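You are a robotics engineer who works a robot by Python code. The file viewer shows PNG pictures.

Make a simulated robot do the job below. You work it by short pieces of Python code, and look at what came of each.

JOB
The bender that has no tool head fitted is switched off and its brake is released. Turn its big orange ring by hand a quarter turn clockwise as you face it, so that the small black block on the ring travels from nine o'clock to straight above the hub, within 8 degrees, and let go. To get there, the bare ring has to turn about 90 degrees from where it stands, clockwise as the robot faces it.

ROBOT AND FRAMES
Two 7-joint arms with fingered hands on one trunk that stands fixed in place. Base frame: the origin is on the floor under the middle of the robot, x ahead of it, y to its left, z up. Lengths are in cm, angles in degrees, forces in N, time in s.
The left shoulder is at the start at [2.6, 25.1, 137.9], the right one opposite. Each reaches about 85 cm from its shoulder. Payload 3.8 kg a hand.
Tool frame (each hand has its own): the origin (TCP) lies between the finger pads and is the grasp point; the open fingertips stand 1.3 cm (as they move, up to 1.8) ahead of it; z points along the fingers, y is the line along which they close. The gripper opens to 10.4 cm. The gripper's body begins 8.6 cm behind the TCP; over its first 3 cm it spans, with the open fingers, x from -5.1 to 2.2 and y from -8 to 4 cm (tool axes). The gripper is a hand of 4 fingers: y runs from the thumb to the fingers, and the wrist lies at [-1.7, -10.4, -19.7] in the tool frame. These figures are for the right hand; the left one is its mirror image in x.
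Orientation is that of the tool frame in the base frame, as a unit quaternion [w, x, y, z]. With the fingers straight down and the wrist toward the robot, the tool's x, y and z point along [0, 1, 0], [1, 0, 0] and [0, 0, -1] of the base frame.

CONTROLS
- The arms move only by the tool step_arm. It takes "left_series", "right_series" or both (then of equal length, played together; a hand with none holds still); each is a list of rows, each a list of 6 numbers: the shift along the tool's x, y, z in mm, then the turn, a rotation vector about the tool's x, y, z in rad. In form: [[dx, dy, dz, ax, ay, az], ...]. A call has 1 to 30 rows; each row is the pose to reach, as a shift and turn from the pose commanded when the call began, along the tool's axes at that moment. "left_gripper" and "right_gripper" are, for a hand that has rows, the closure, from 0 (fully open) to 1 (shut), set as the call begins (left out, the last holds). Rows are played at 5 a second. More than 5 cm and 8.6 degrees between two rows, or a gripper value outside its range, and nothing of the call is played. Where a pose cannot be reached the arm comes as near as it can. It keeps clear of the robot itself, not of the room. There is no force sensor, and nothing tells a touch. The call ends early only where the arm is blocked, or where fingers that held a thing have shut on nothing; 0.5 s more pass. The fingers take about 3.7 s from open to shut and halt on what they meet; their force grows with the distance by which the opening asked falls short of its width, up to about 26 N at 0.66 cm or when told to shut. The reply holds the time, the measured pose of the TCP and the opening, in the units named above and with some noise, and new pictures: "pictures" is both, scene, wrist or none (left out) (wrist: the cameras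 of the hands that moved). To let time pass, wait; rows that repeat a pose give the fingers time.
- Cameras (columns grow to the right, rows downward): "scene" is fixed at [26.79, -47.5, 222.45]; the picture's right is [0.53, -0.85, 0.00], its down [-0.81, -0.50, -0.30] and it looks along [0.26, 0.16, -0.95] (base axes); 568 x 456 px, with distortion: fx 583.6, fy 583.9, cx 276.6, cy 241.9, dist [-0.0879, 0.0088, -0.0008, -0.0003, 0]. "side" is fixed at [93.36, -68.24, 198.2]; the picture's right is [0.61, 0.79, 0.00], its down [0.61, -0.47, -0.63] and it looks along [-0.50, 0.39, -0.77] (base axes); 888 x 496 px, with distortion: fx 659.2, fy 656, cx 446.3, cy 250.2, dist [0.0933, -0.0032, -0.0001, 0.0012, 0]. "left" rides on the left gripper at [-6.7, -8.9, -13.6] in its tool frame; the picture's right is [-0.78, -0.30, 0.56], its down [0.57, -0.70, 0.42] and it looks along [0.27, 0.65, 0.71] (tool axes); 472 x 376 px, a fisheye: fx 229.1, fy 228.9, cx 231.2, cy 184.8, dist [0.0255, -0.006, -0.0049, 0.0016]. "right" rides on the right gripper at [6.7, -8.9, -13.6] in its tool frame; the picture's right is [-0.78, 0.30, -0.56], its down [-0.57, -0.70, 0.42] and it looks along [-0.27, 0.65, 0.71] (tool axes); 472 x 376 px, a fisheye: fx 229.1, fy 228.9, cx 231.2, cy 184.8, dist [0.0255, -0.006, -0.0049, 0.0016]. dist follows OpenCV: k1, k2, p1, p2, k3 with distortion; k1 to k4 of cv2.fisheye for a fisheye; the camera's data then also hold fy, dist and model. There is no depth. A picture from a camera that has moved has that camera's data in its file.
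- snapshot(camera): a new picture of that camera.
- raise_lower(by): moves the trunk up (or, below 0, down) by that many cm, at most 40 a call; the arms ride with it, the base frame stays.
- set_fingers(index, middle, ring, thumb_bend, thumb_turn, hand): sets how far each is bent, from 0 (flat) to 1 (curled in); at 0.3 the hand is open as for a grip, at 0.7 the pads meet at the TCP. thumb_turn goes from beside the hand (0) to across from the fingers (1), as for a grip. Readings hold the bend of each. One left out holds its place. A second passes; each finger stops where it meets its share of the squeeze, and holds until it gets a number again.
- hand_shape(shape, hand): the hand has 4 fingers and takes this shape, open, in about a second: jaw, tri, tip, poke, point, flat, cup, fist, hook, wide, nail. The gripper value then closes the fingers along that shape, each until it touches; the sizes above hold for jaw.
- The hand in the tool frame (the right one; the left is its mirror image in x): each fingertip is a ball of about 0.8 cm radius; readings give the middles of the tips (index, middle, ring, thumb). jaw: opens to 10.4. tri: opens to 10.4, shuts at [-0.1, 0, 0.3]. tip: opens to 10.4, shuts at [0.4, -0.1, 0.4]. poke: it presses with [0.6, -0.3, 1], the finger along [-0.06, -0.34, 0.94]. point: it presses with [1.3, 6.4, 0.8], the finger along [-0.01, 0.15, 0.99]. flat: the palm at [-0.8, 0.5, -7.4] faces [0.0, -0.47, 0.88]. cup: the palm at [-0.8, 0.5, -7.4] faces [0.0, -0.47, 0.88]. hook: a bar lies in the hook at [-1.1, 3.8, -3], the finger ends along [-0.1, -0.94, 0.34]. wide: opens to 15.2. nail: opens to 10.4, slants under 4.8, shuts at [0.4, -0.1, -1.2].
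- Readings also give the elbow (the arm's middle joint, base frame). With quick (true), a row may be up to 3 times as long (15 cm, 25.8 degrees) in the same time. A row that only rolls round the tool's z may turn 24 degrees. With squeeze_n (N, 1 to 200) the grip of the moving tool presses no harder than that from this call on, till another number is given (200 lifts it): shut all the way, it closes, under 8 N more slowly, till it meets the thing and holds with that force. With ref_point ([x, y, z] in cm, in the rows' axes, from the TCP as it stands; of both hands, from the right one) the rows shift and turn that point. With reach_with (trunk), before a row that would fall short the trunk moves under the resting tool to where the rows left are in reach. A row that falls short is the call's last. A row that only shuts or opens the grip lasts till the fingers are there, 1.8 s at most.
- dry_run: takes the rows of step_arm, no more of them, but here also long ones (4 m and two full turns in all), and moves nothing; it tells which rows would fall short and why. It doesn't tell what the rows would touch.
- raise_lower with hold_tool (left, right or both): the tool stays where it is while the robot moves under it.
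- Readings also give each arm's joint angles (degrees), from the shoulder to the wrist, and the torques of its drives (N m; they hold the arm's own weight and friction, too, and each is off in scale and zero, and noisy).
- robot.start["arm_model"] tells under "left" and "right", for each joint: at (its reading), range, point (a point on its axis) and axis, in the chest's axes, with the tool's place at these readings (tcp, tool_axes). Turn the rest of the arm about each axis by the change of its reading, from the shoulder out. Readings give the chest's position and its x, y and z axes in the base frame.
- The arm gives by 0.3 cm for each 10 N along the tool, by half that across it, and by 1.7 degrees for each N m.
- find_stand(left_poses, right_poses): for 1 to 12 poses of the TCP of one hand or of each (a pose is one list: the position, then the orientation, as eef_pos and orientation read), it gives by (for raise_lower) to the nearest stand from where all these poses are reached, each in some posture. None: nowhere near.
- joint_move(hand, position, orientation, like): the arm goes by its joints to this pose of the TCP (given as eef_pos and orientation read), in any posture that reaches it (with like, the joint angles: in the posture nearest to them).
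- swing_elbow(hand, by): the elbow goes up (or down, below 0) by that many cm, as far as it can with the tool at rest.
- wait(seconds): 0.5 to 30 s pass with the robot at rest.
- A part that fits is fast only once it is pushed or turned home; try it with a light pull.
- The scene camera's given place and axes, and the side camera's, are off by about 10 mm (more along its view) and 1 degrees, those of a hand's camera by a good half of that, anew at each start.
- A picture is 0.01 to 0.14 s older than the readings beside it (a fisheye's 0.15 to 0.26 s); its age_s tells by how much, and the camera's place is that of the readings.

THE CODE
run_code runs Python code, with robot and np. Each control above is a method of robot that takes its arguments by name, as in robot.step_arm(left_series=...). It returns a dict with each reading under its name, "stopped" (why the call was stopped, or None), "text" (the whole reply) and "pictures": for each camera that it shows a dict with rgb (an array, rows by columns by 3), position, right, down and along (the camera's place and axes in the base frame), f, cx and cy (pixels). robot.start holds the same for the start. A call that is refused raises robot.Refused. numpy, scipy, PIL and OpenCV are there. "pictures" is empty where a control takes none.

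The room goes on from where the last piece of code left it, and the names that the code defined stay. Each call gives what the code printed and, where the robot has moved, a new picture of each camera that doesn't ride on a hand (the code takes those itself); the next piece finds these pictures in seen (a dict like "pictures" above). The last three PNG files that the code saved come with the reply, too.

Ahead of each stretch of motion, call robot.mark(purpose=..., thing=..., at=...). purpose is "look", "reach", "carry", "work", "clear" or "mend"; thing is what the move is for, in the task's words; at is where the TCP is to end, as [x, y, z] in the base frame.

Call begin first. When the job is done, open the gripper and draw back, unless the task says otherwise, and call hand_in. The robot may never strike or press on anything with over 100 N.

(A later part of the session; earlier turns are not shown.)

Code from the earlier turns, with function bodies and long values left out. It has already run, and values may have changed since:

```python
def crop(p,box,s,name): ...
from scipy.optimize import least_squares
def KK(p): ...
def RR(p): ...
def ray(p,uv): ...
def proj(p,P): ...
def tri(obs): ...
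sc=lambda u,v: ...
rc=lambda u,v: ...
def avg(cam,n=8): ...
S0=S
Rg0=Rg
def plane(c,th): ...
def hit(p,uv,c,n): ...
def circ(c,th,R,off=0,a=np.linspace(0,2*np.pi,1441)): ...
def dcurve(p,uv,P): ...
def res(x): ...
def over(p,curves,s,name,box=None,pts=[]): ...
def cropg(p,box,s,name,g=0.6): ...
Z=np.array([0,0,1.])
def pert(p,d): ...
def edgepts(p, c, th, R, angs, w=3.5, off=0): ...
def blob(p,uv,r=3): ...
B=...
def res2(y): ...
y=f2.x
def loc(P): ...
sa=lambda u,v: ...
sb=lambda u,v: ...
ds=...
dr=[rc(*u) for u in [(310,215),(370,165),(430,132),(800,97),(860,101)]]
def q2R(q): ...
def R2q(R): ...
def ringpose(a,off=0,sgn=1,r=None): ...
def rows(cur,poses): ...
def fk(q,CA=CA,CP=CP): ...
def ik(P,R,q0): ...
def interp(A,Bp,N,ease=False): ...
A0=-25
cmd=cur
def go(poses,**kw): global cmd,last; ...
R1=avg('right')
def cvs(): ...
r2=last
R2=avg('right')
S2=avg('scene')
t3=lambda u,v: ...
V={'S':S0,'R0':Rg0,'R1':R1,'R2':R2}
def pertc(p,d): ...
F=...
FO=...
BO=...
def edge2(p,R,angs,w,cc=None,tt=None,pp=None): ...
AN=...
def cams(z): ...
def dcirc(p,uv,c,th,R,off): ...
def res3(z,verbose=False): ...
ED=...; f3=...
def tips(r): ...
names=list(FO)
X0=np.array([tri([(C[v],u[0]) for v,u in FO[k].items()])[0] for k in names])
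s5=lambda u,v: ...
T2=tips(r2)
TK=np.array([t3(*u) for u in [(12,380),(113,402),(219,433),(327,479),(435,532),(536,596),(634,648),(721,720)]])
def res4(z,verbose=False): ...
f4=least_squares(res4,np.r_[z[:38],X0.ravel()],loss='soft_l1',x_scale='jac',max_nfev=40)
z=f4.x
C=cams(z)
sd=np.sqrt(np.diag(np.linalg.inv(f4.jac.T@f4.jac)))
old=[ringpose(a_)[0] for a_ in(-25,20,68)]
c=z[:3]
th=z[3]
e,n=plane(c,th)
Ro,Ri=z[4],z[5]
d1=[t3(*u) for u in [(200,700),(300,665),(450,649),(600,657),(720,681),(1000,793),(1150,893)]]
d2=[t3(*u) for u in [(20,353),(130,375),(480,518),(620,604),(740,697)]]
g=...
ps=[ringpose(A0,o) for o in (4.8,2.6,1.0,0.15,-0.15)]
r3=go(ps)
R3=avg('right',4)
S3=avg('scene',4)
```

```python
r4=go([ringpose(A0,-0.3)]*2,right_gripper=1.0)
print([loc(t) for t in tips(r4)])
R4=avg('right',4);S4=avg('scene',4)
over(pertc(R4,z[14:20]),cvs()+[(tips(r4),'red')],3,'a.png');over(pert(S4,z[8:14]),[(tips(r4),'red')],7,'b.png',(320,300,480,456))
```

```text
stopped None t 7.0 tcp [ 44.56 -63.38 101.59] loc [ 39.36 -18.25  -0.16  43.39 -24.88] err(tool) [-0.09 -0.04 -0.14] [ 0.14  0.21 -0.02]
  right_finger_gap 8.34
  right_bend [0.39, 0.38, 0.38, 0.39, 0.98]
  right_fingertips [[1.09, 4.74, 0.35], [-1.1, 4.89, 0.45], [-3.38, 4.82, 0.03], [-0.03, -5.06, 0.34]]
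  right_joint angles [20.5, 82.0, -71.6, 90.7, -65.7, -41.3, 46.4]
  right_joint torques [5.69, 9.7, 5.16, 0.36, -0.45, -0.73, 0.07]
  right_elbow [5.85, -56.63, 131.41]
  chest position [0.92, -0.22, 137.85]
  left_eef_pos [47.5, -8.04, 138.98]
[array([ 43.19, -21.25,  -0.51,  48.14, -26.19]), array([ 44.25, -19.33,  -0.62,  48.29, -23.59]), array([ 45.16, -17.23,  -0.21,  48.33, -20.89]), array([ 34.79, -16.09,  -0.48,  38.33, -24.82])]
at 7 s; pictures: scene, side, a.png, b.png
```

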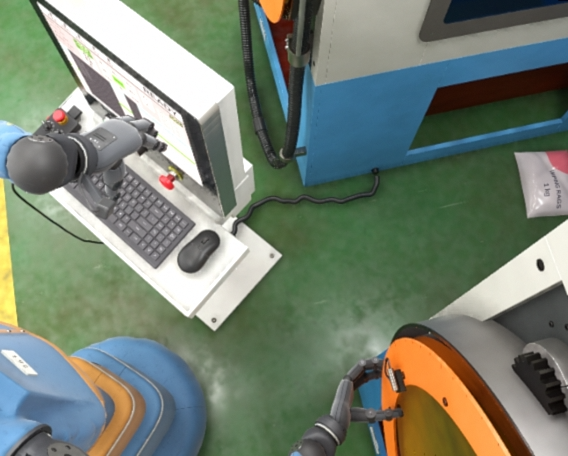

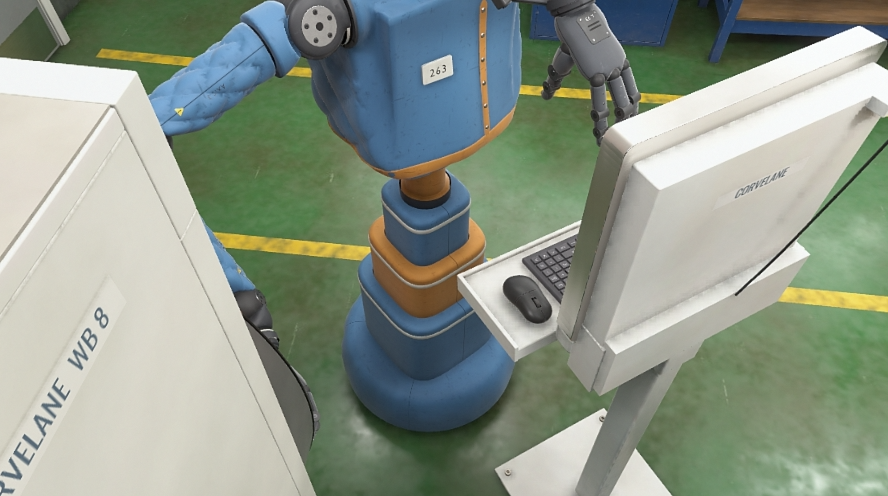

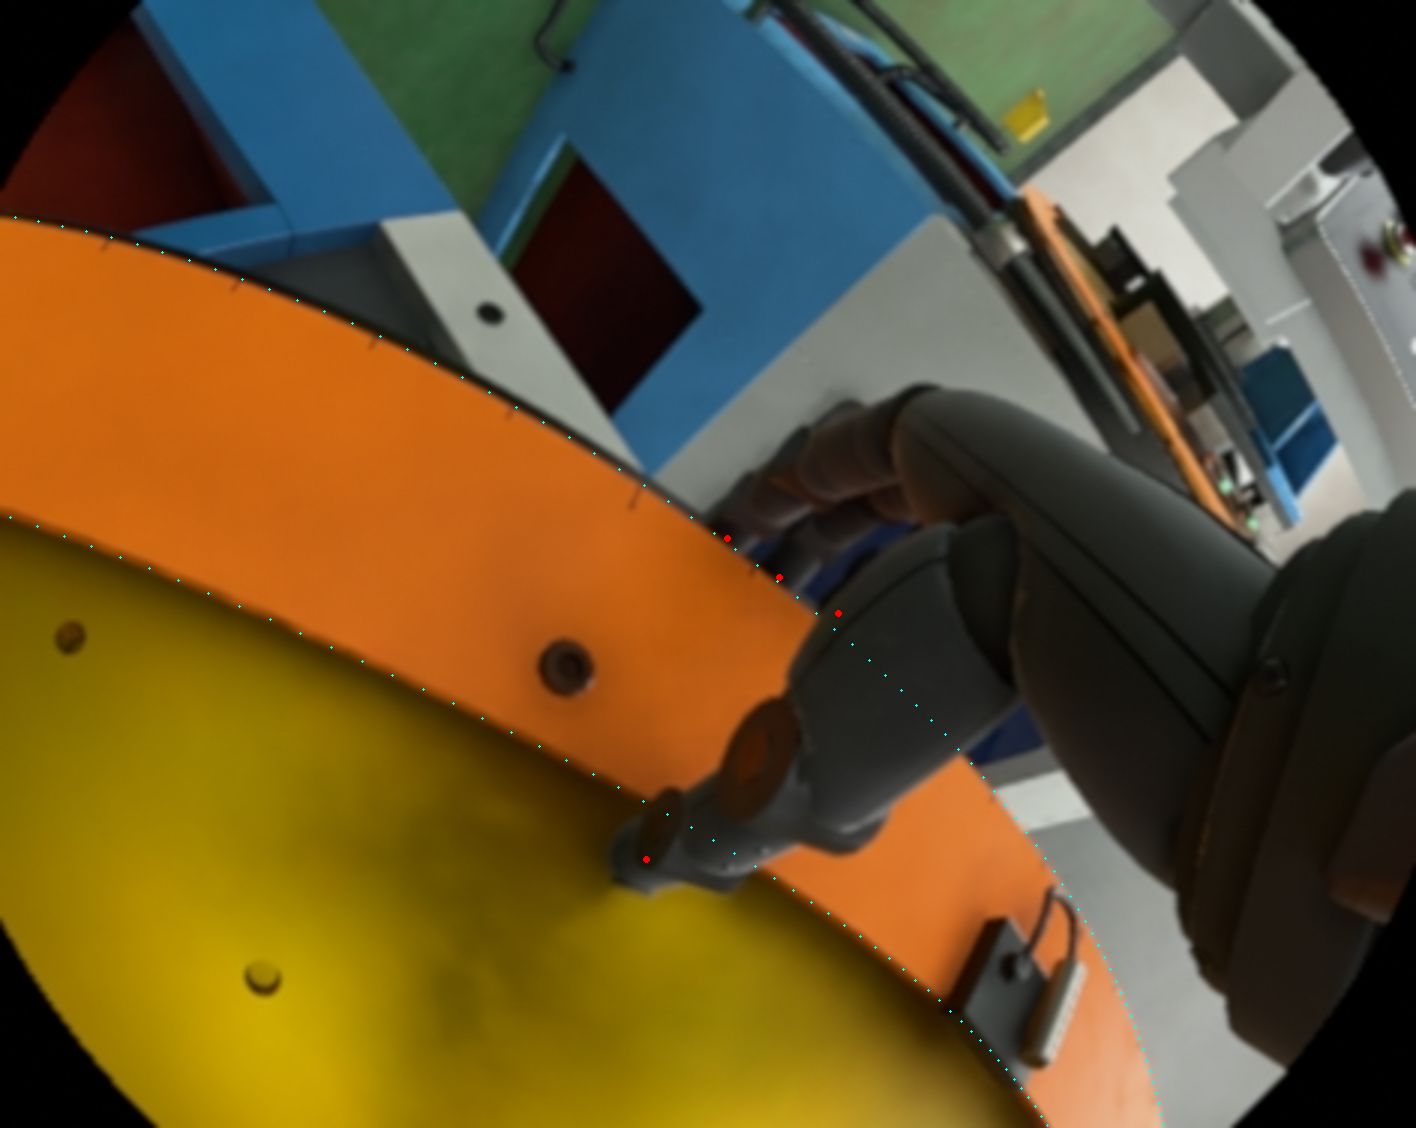

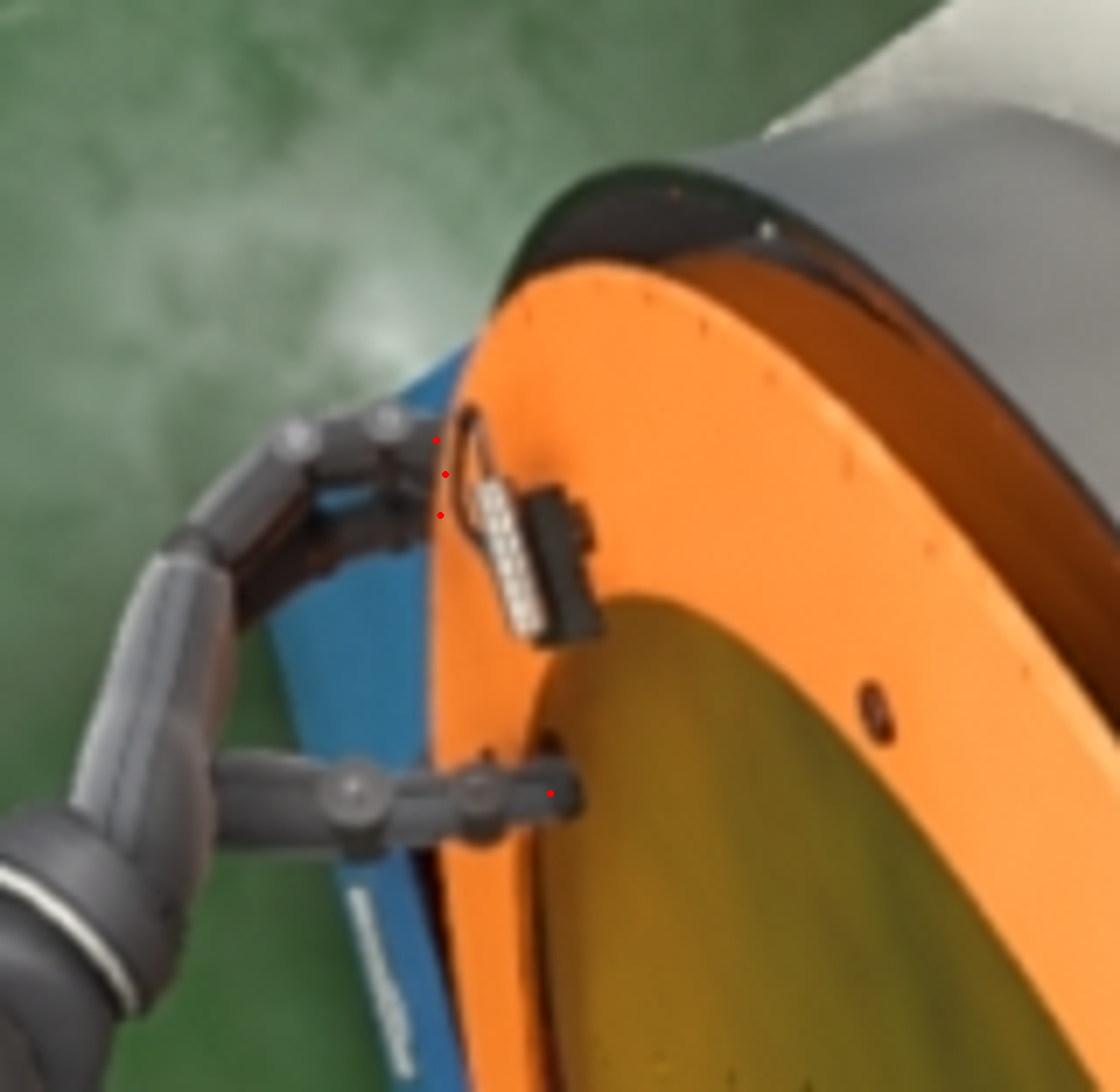

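```python
OFF=-0.35
robot.mark(purpose='work',thing='big orange ring: a quarter turn clockwise',at=[float(v) for v in ringpose(A0+93.5,OFF)[0]])
def arc(a,b,N):
    s=np.arange(1,N+1)/N;s=0.15*s+0.85*(3*s*s-2*s**3);return [ringpose(a+(b-a)*k,OFF) for k in s]
r5=go(arc(A0,A0+24,15))
print([loc(t) for t in tips(r5)])
R5=avg('right',4);S5=avg('scene',4)
over(pertc(R5,z[14:20]),cvs()+[(tips(r5),'red')],3,'a.png');over(pert(S5,z[8:14]),[(tips(r5),'red')],5,'b.png',(320,280,540,456))
```

```text
stopped None t 10.7 tcp [ 47.68 -60.99 119.05] loc [43.26 -0.79 -0.65 43.27 -1.05] err(tool) [ 0.04 -0.17  0.3 ] [1.16 0.21 0.21]
  right_finger_gap 7.04
  right_bend [0.45, 0.48, 0.45, 0.4, 0.97]
  right_fingertips [[1.06, 3.97, 0.34], [-1.13, 3.67, 0.38], [-3.23, 4.01, 0.08], [0.31, -4.48, 0.41]]
  right_joint angles [26.1, 97.5, -63.4, 109.8, -57.9, -44.6, 59.5]
  right_joint torques [6.85, 9.29, 7.64, 1.92, -1.4, -0.88, -0.07]
  right_elbow [3.26, -57.48, 140.01]
  chest position [0.92, -0.45, 137.71]
  left_eef_pos [47.57, -8.07, 138.95]
[array([47.21, -1.91, -1.07, 47.24, -2.32]), array([46.93,  0.28, -1.11, 46.94,  0.35]), array([47.31,  2.38, -0.83, 47.37,  2.88]), array([38.77, -1.04, -0.97, 38.78, -1.54])]
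at 11 s; pictures: scene, side, a.png, b.png
```

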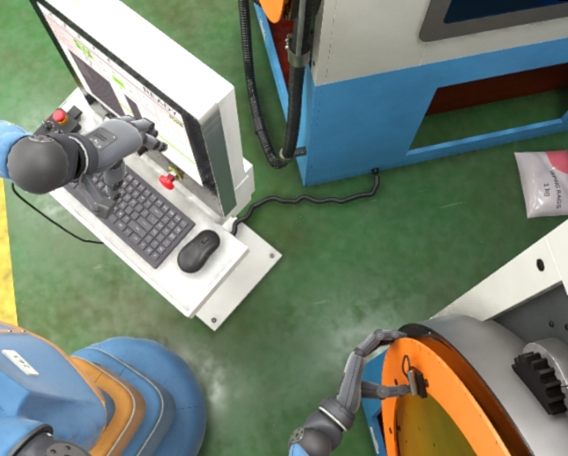

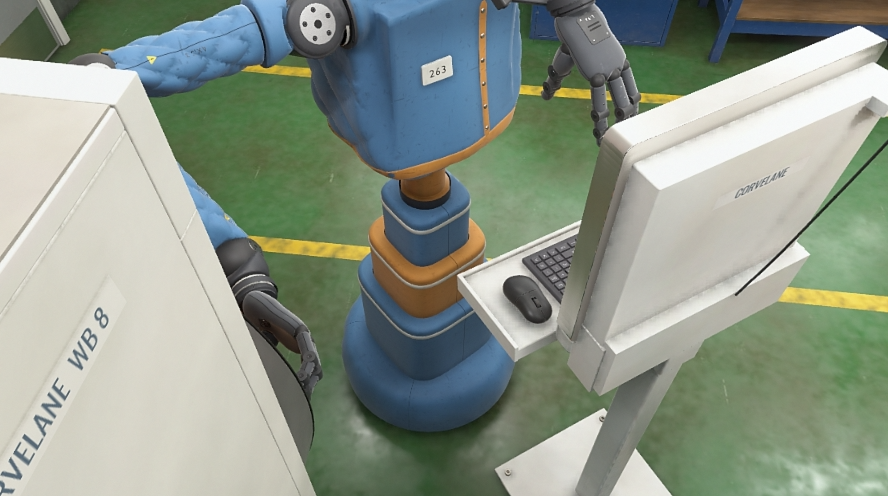

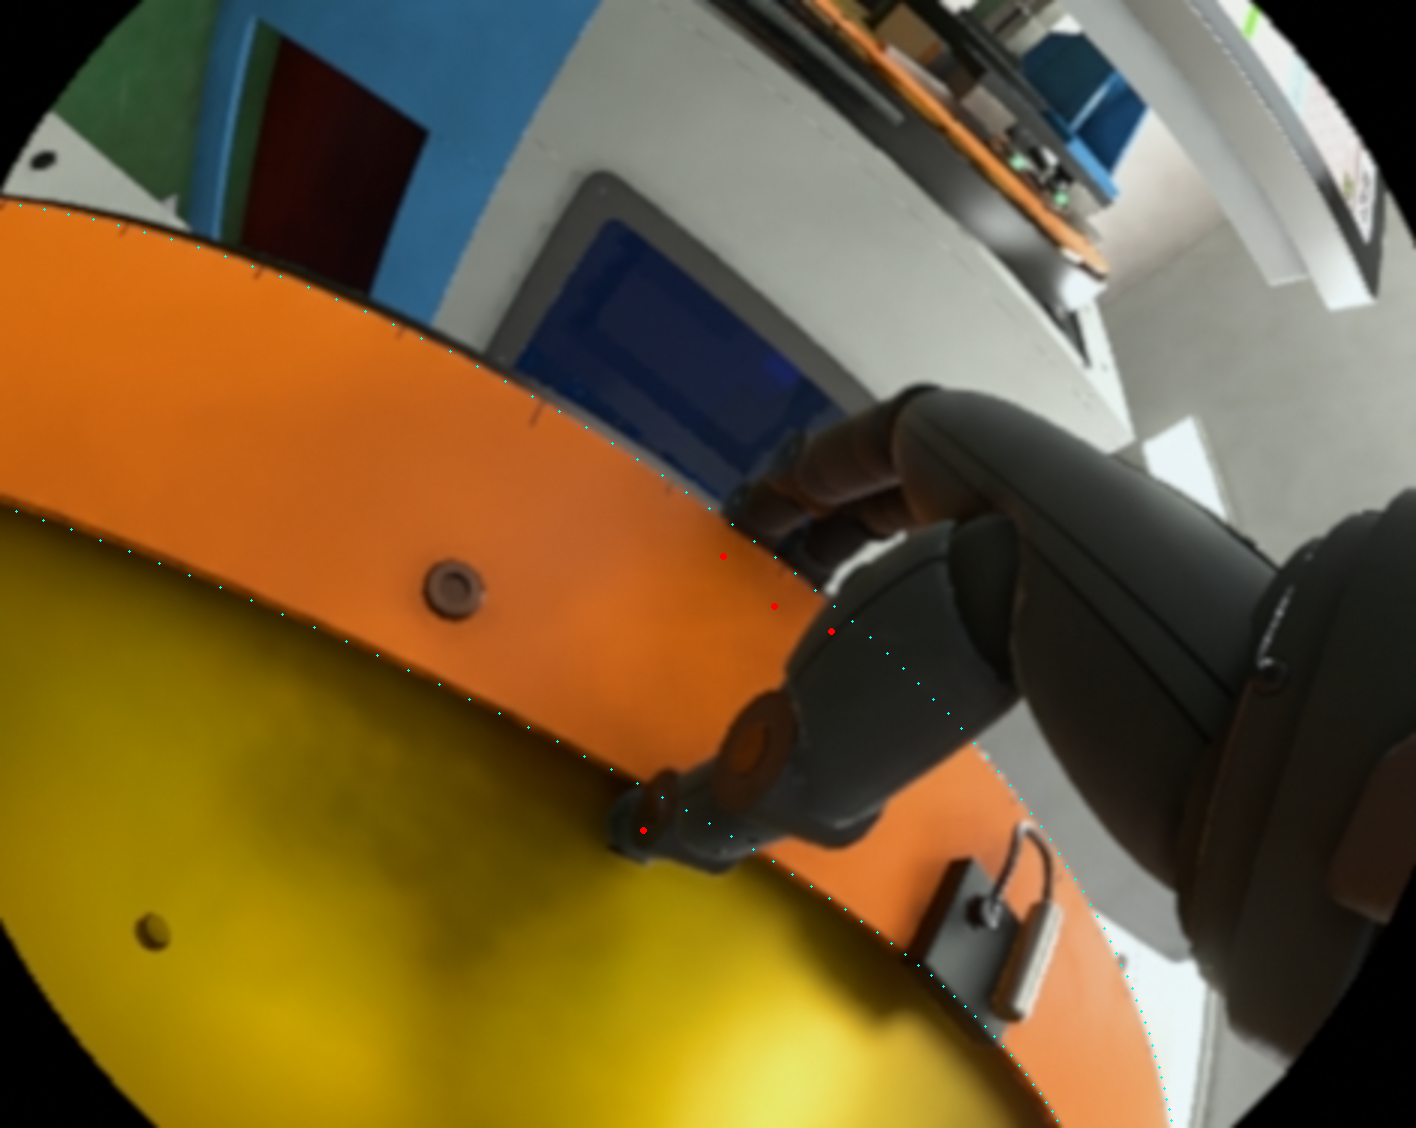

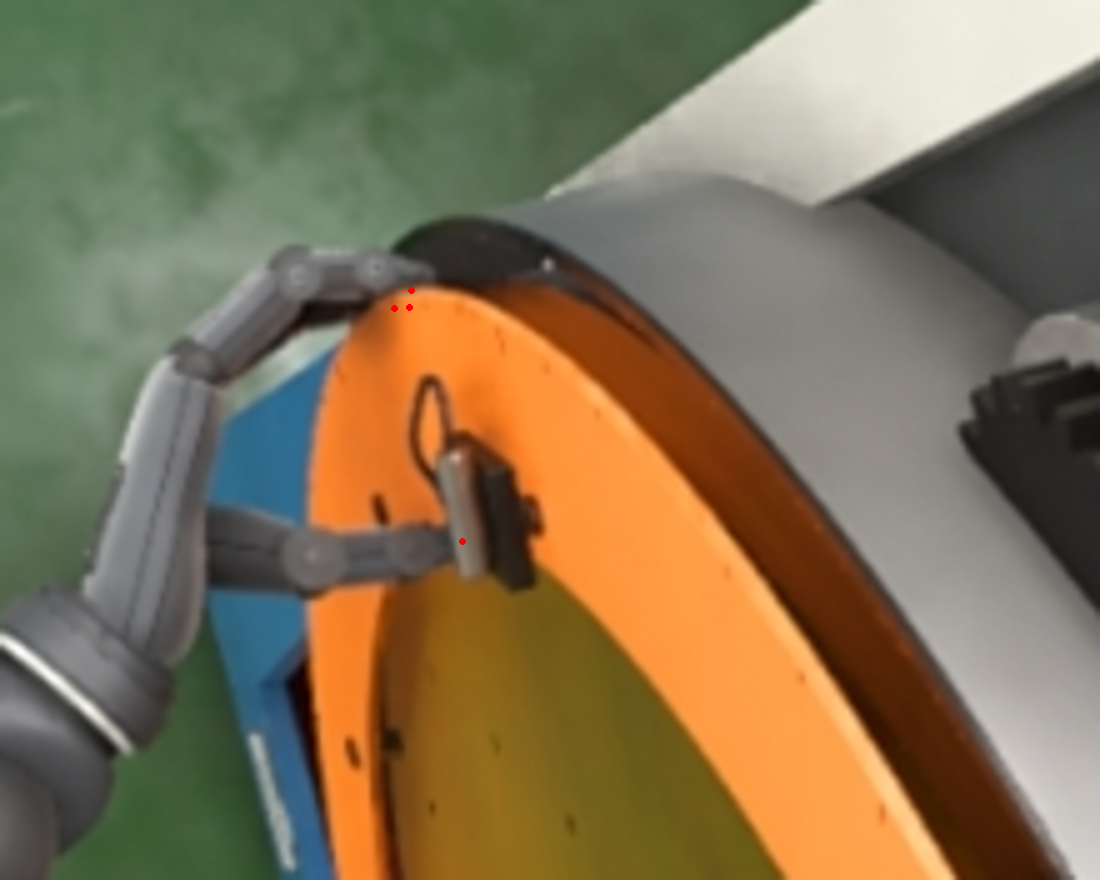

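```python
def boltang(p,u): return loc(hit(pertc(p,z[14:20]),t3(*u),c+0.2*n,n)[0])[3:]
b4=boltang(R4,(566,667));b5=boltang(R5,(453,589));print(b4,b5,'turned',b5[1]-b4[1])
ps=arc(A0+24,A0+80,26)
print(robot.dry_run(right_series=rows(cmd,[ringpose(A0+d,OFF) for d in np.arange(28,112,4)]))['text'])
r6=go(ps)
print([loc(t) for t in tips(r6)])
R6=avg('right',4);S6=avg('scene',4)
over(pertc(R6,z[14:20]),cvs(),3,'a.png');over(pert(S6,z[8:14]),[],5,'b.png',(340,280,568,456))
```

```text
[ 41.28 -30.19] [ 41.35 -10.73] turned 19.462938281787128
every row is in reach
right fingertips at the last pose, as now bent (base frame): [[21.6, -86.5, 166.9], [20.1, -88.0, 166.8], [18.3, -89.3, 167.4], [20.4, -87.7, 158.5]]
stopped None t 16.3 tcp [ 34.81 -73.93 155.16] loc [25.01 35.32 -0.8  43.27 54.7 ] err(tool) [ 0.23 -0.16  0.45] [ 1.27  0.42 -0.13]
  right_finger_gap 7.09
  right_bend [0.44, 0.47, 0.45, 0.39, 0.97]
  right_fingertips [[1.11, 4.18, 0.42], [-1.13, 3.67, 0.38], [-3.23, 4.01, 0.08], [0.44, -4.38, 0.4]]
  right_joint angles [60.7, 128.3, -62.1, 105.0, -65.8, -30.3, 132.4]
  right_joint torques [2.81, 8.83, 10.83, -3.36, -0.25, -2.63, -0.12]
  right_elbow [-12.24, -52.03, 148.18]
  chest position [1.22, -0.44, 138.0]
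  left_eef_pos [47.74, -8.08, 138.97]
[array([28.32, 38.08, -1.3 , 47.46, 53.37]), array([26.19, 38.96, -1.27, 46.94, 56.09]), array([24.67, 40.45, -0.99, 47.38, 58.62]), array([22.85, 31.47, -1.1 , 38.89, 54.02])]
at 16 s; pictures: scene, side, a.png, b.png
```

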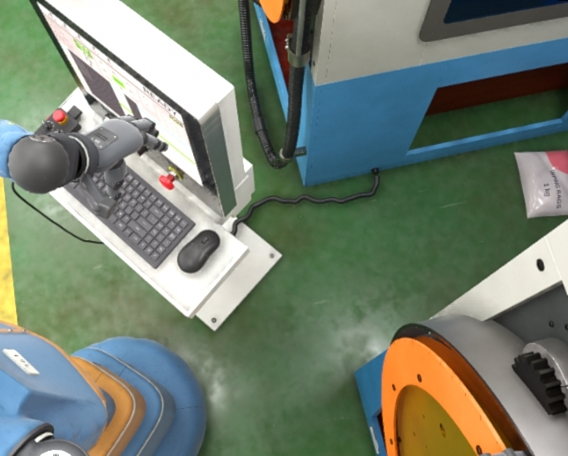

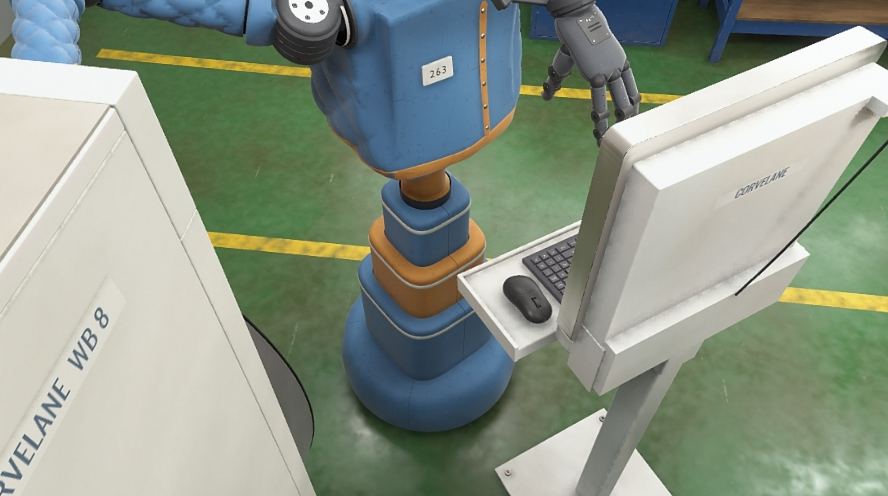

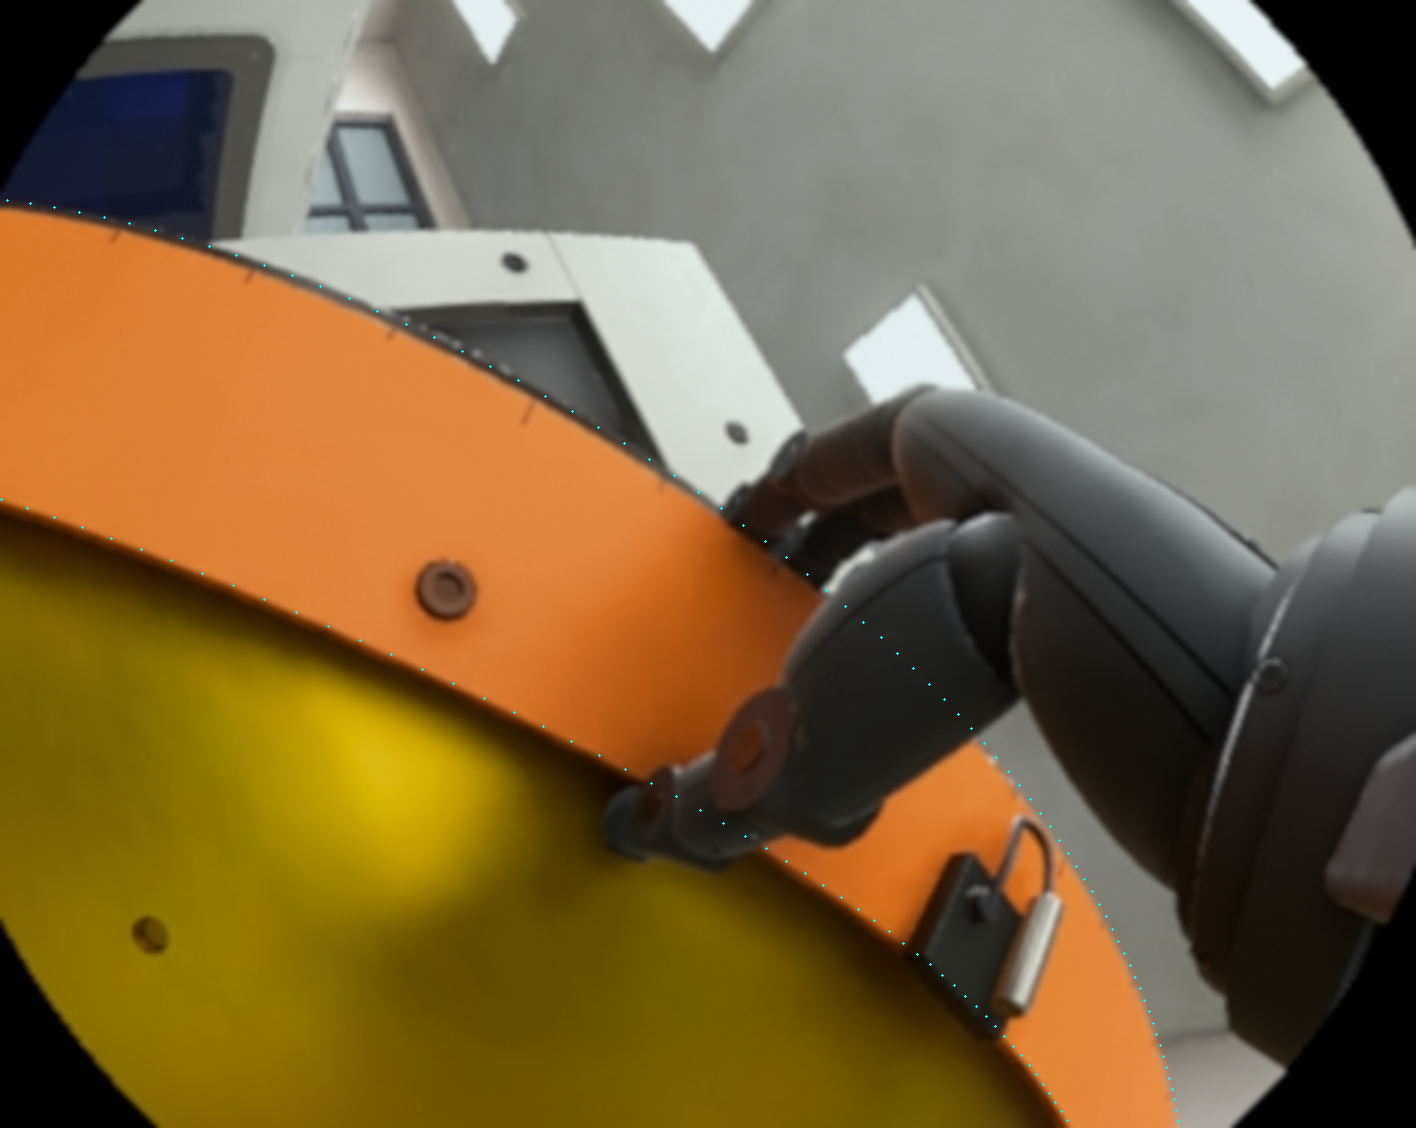

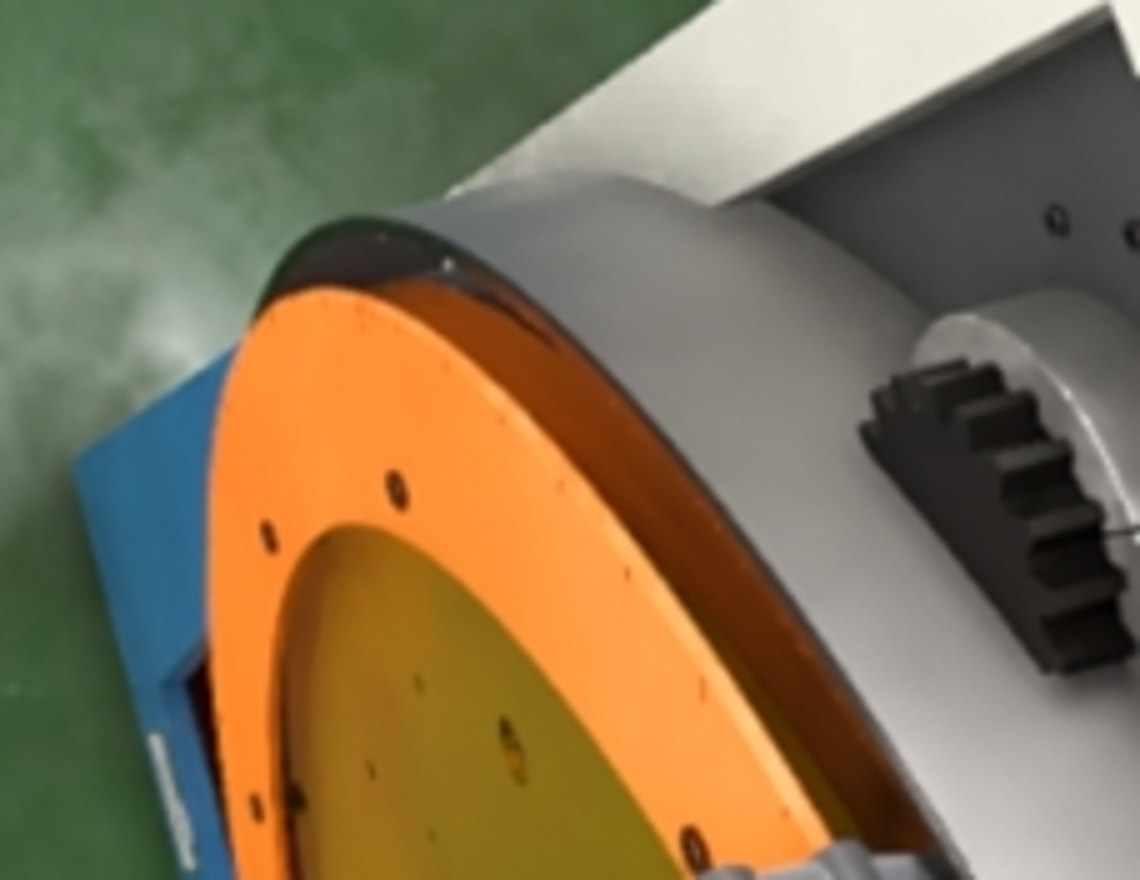

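```python
b6=boltang(R6,(446,590));turned=b6[1]-b4[1];print(b6,'turned',turned)
print('sensor end at start',[ (loc(X),er) for X,er in [tri([(C['S'],sa(283,388)),(C['R2'],t3(881,1053)),(pertc(R3,z[14:20]),t3(1031,1056))])]])
A1=A0+80+(93.8-turned);print(A1)
robot.mark(purpose='work',thing='big orange ring: black block to straight above the hub',at=[float(v) for v in ringpose(A1,OFF)[0]])
r7=go(arc(A0+80,A1,12))
R7=avg('right',4);S7=avg('scene',4)
top=np.array([c+Z*k for k in np.arange(34,50,.4)])
over(pertc(R7,z[14:20]),cvs()+[(top,'lime')],3,'a.png');over(pert(S7,z[8:14]),[],5,'b.png',(340,280,568,456))
```

```text
[41.09 44.73] turned 74.92172372432537
sensor end at start [(array([39.22, -2.46,  1.72, 39.3 , -3.59]), [0.1, 0.18, 0.15])]
73.87827627567462
stopped None t 19.1 tcp [ 25.95 -82.74 161.12] loc [12.51 41.28 -0.83 43.13 73.13] err(tool) [ 0.56 -0.3   0.48] [1.34 0.31 0.17]
  right_finger_gap 7.12
  right_bend [0.44, 0.47, 0.44, 0.39, 0.96]
  right_fingertips [[1.11, 4.18, 0.42], [-1.13, 3.67, 0.38], [-3.37, 4.11, 0.06], [0.44, -4.38, 0.4]]
  right_joint angles [67.5, 129.5, -61.5, 88.2, -80.2, -24.3, 166.3]
  right_joint torques [1.51, 9.94, 9.34, -2.82, 0.04, -2.36, -0.12]
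  right_elbow [-13.83, -51.72, 146.34]
  chest position [1.31, -0.58, 137.81]
  left_eef_pos [47.76, -8.12, 138.96]
at 19 s; pictures: scene, side, a.png, b.png
```

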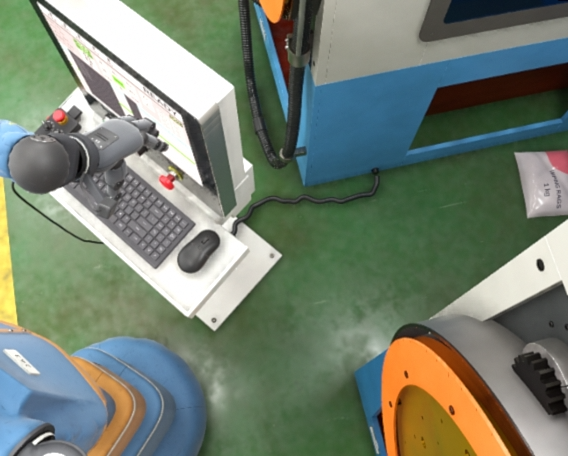

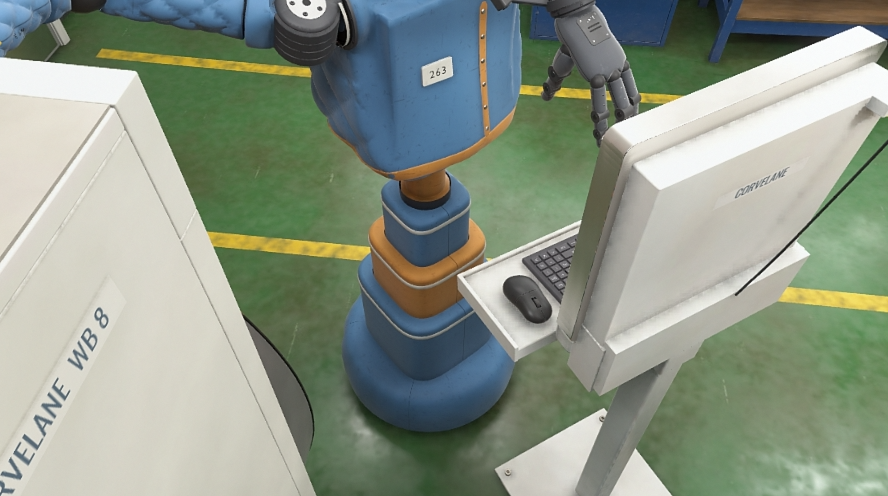

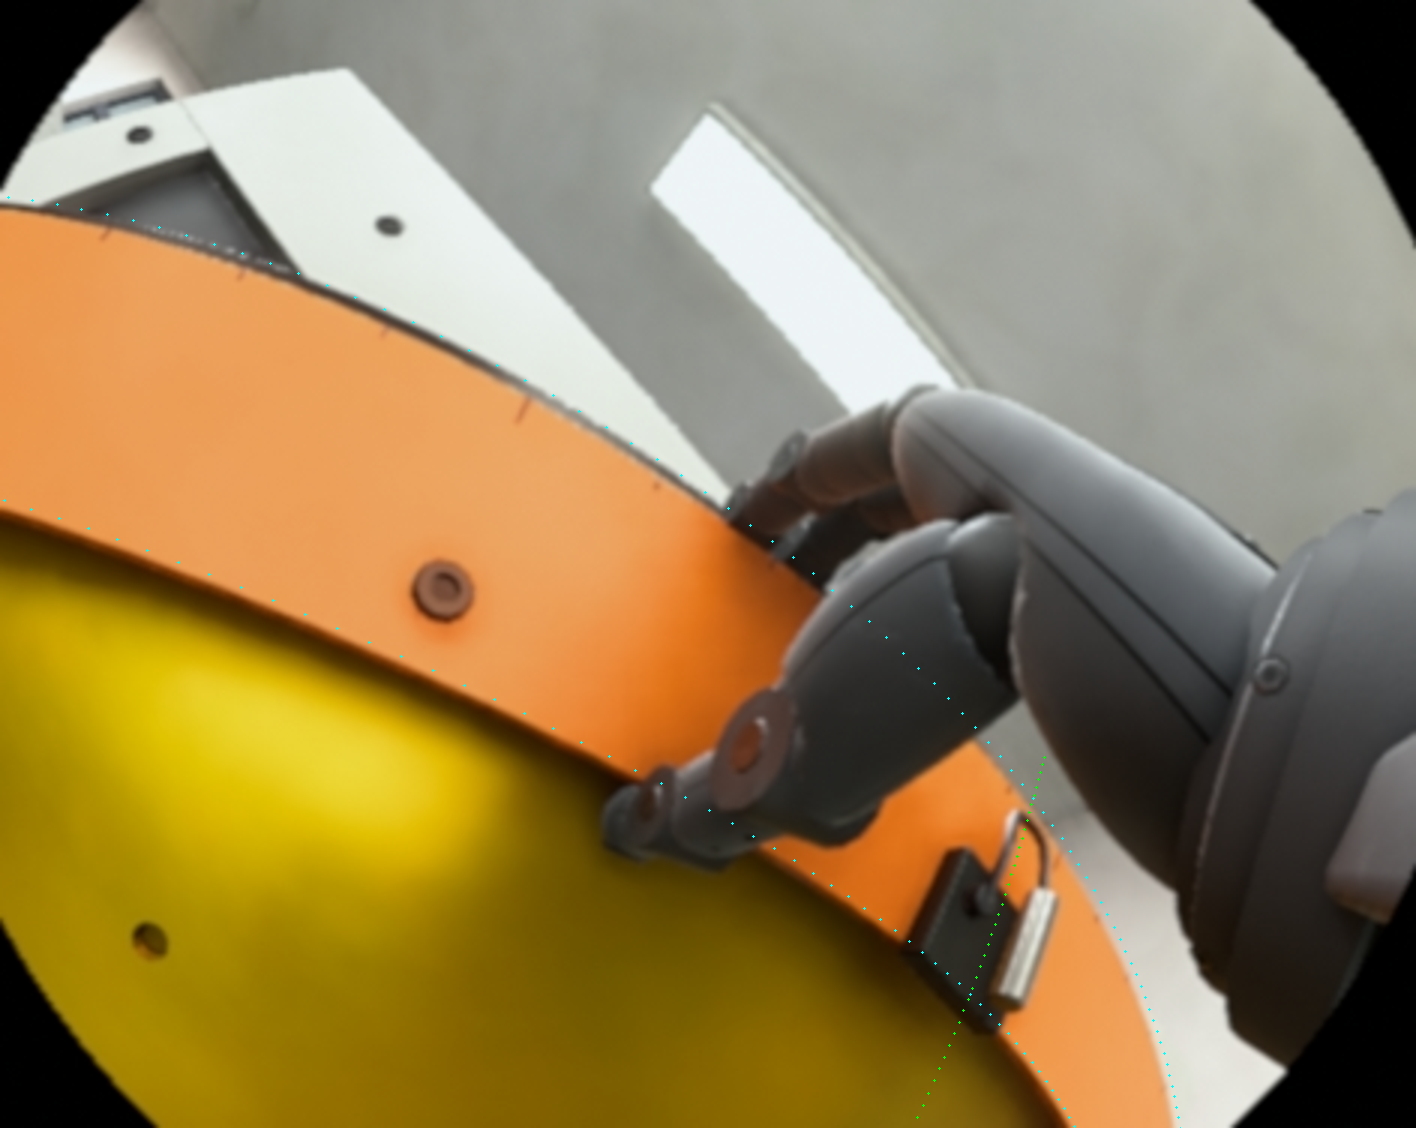

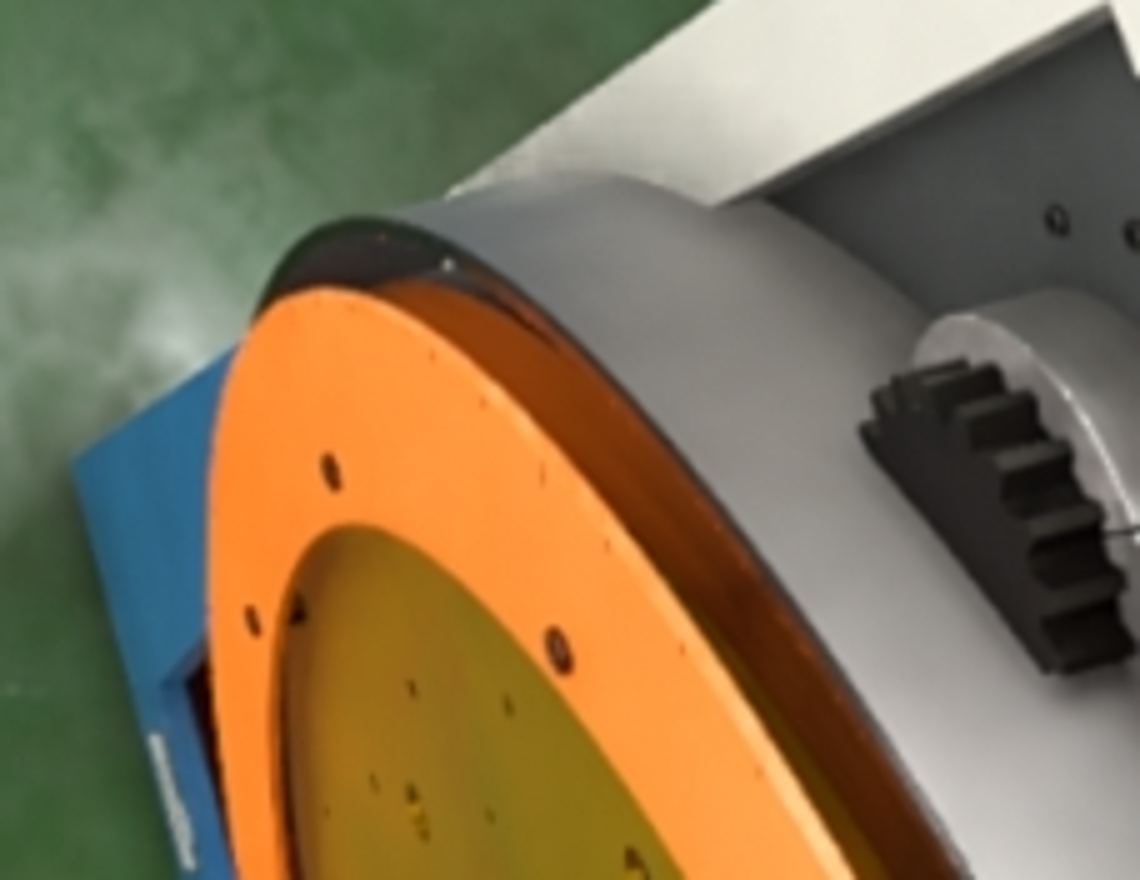

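```python
b7=boltang(R7,(443,590));print('turned',b7[1]-b4[1])
back=[ringpose(A1-da,o) for da,o in [(0,0.6),(0,2.4),(0.7,5),(2,8),(3.8,11),(5.3,13.5),(6,15)]]
d=robot.dry_run(right_series=rows(cmd,back));print(d['text'])
robot.mark(purpose='clear',thing='big orange ring',at=[float(v) for v in back[-1][0]])
r8=go([cmd],right_gripper=0.0)
if r8['right_finger_gap']>9.8 and 'every row' in d['text']:
    r9=go(back)
R9=avg('right',4);S9=avg('scene',4)
over(pertc(R9,z[14:20]),cvs()+[(top,'lime')],3,'a.png');over(pert(S9,z[8:14]),[],5,'b.png',(340,280,568,456))
```

```text
turned 93.56682744522323
every row is in reach
right fingertips at the last pose, as now bent (base frame): [[19.5, -67.0, 163.5], [17.9, -68.6, 164.0], [16.3, -69.7, 165.2], [16.7, -69.7, 155.9]]
stopped None t 21.7 tcp [ 25.07 -82.37 161.57] loc [12.15 41.73  0.05 43.46 73.77] err(tool) [ 0.08  0.03 -0.4 ] [-0.02 -0.29  0.01]
  right_finger_gap 9.6
  right_bend [0.31, 0.3, 0.3, 0.35, 0.98]
  right_fingertips [[1.21, 5.72, 0.29], [-1.1, 5.93, 0.42], [-3.42, 6.07, 0.07], [-0.02, -6.18, 0.02]]
  right_joint angles [68.3, 129.7, -62.3, 88.5, -81.0, -25.7, 166.3]
  right_joint torques [-1.14, 4.83, 7.23, -1.9, 0.05, -0.9, 0.08]
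  right_elbow [-13.88, -51.52, 146.17]
  chest position [0.78, -0.33, 137.86]
  left_eef_pos [47.64, -8.09, 138.9]
at 22 s; pictures: scene, side, a.png, b.png
```

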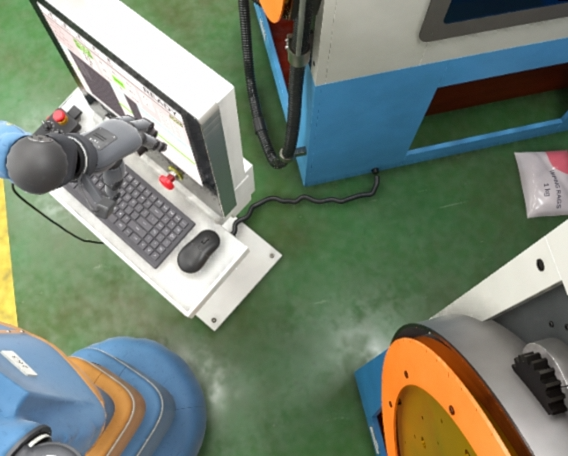

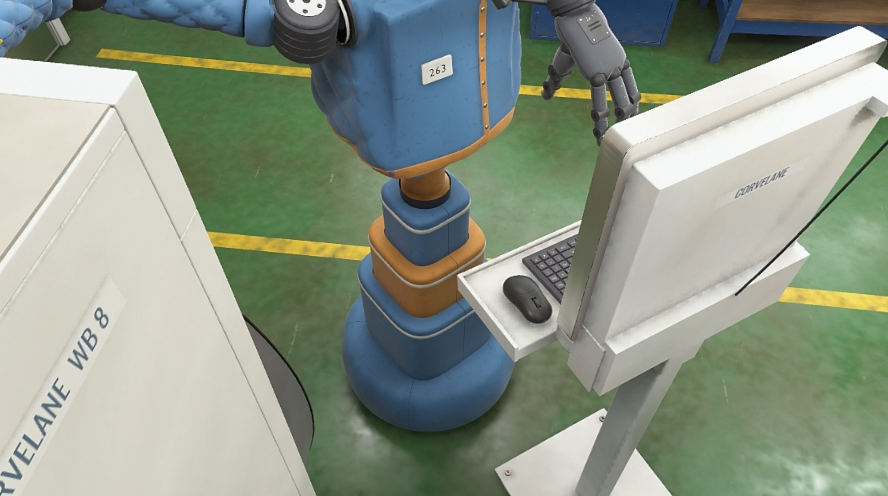

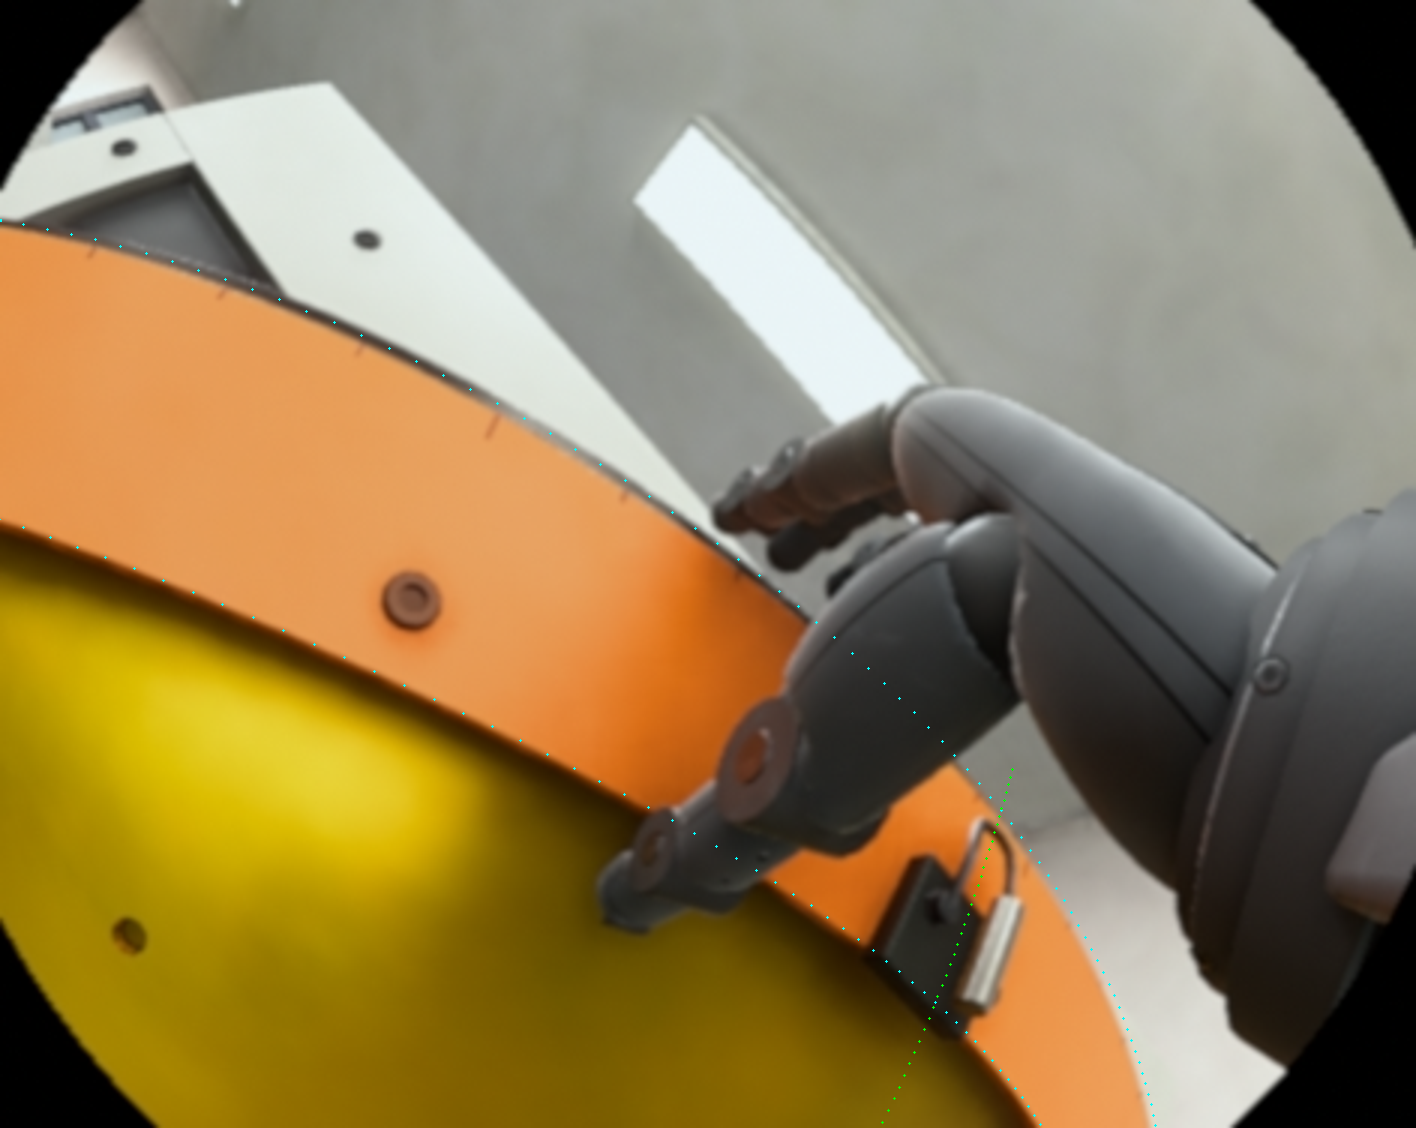

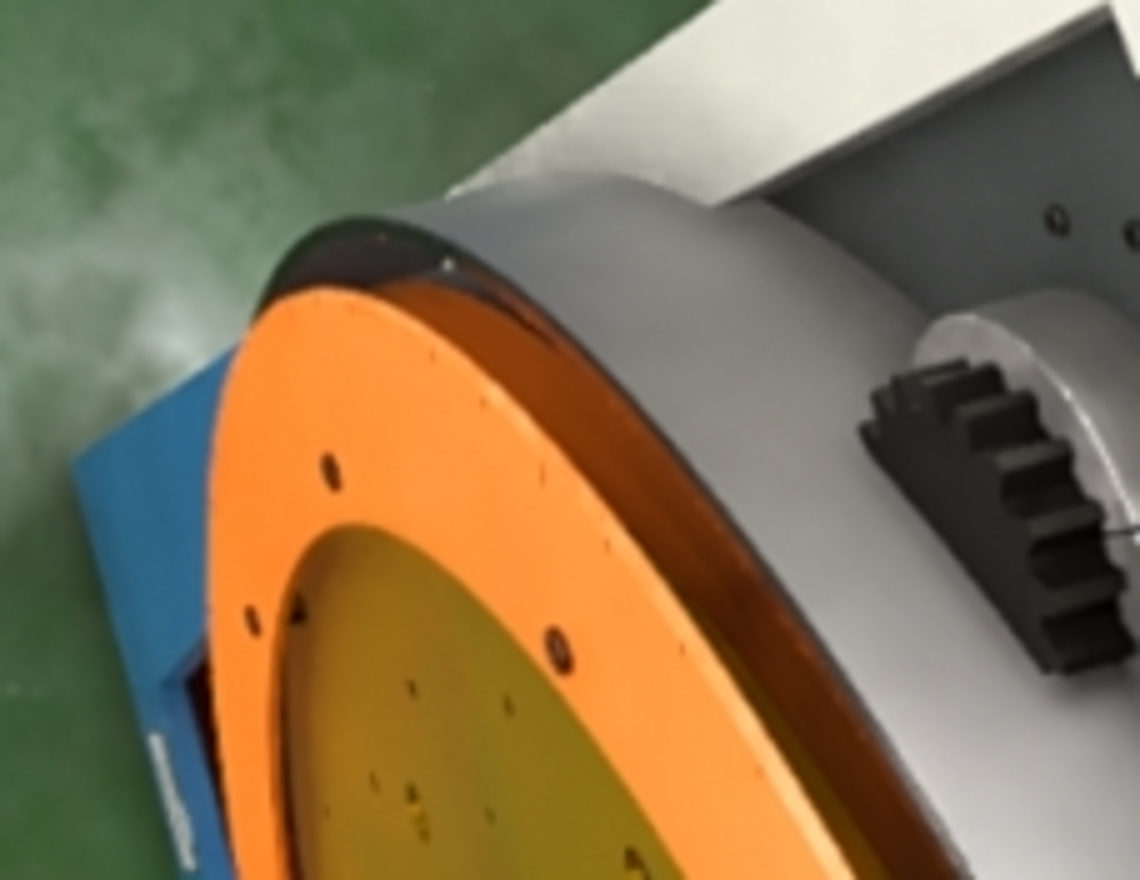

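```python
r9=go(back)
R9=avg('right',4);S9=avg('scene',4)
over(pertc(R9,z[14:20]),cvs()+[(top,'lime')],3,'a.png');over(pert(S9,z[8:14]),[],5,'b.png',(340,280,568,456))
print('scene bolts',[loc(hit(C['S'],(340+(u+.5)/5-.5,280+(v+.5)/5-.5),c+.1*n,n)[0])[3:] for u,v in [(559,650),(331,471),(252,620)]])
print('start bolts',[loc(hit(C['S'],u,c+.1*n,n)[0])[3:] for j,u in BO['S']])
```

```text
stopped None t 26.6 tcp [ 17.37 -68.19 160.07] loc [16.65 40.23 15.55 43.53 67.52] err(tool) [ 0.28  0.1  -0.55] [-0.04 -0.19  0.23]
  right_finger_gap 9.6
  right_bend [0.31, 0.3, 0.3, 0.35, 0.98]
  right_fingertips [[1.21, 5.72, 0.29], [-1.1, 5.93, 0.42], [-3.42, 6.07, 0.07], [-0.02, -6.18, 0.02]]
  right_joint angles [98.4, 146.8, -62.8, 121.6, -30.2, -6.6, 102.0]
  right_joint torques [-5.04, -1.67, 6.28, -1.27, -0.08, -0.66, 0.1]
  right_elbow [-22.93, -45.02, 135.91]
  chest position [0.74, -0.28, 137.83]
  left_eef_pos [47.66, -8.09, 138.88]
scene bolts [array([41.02, 32.46]), array([41.29,  2.52]), array([ 41.37, -26.98])]
start bolts [array([40.95, 29.11]), array([ 41.25, -29.87])]
at 27 s; pictures: scene, side, a.png, b.png
```

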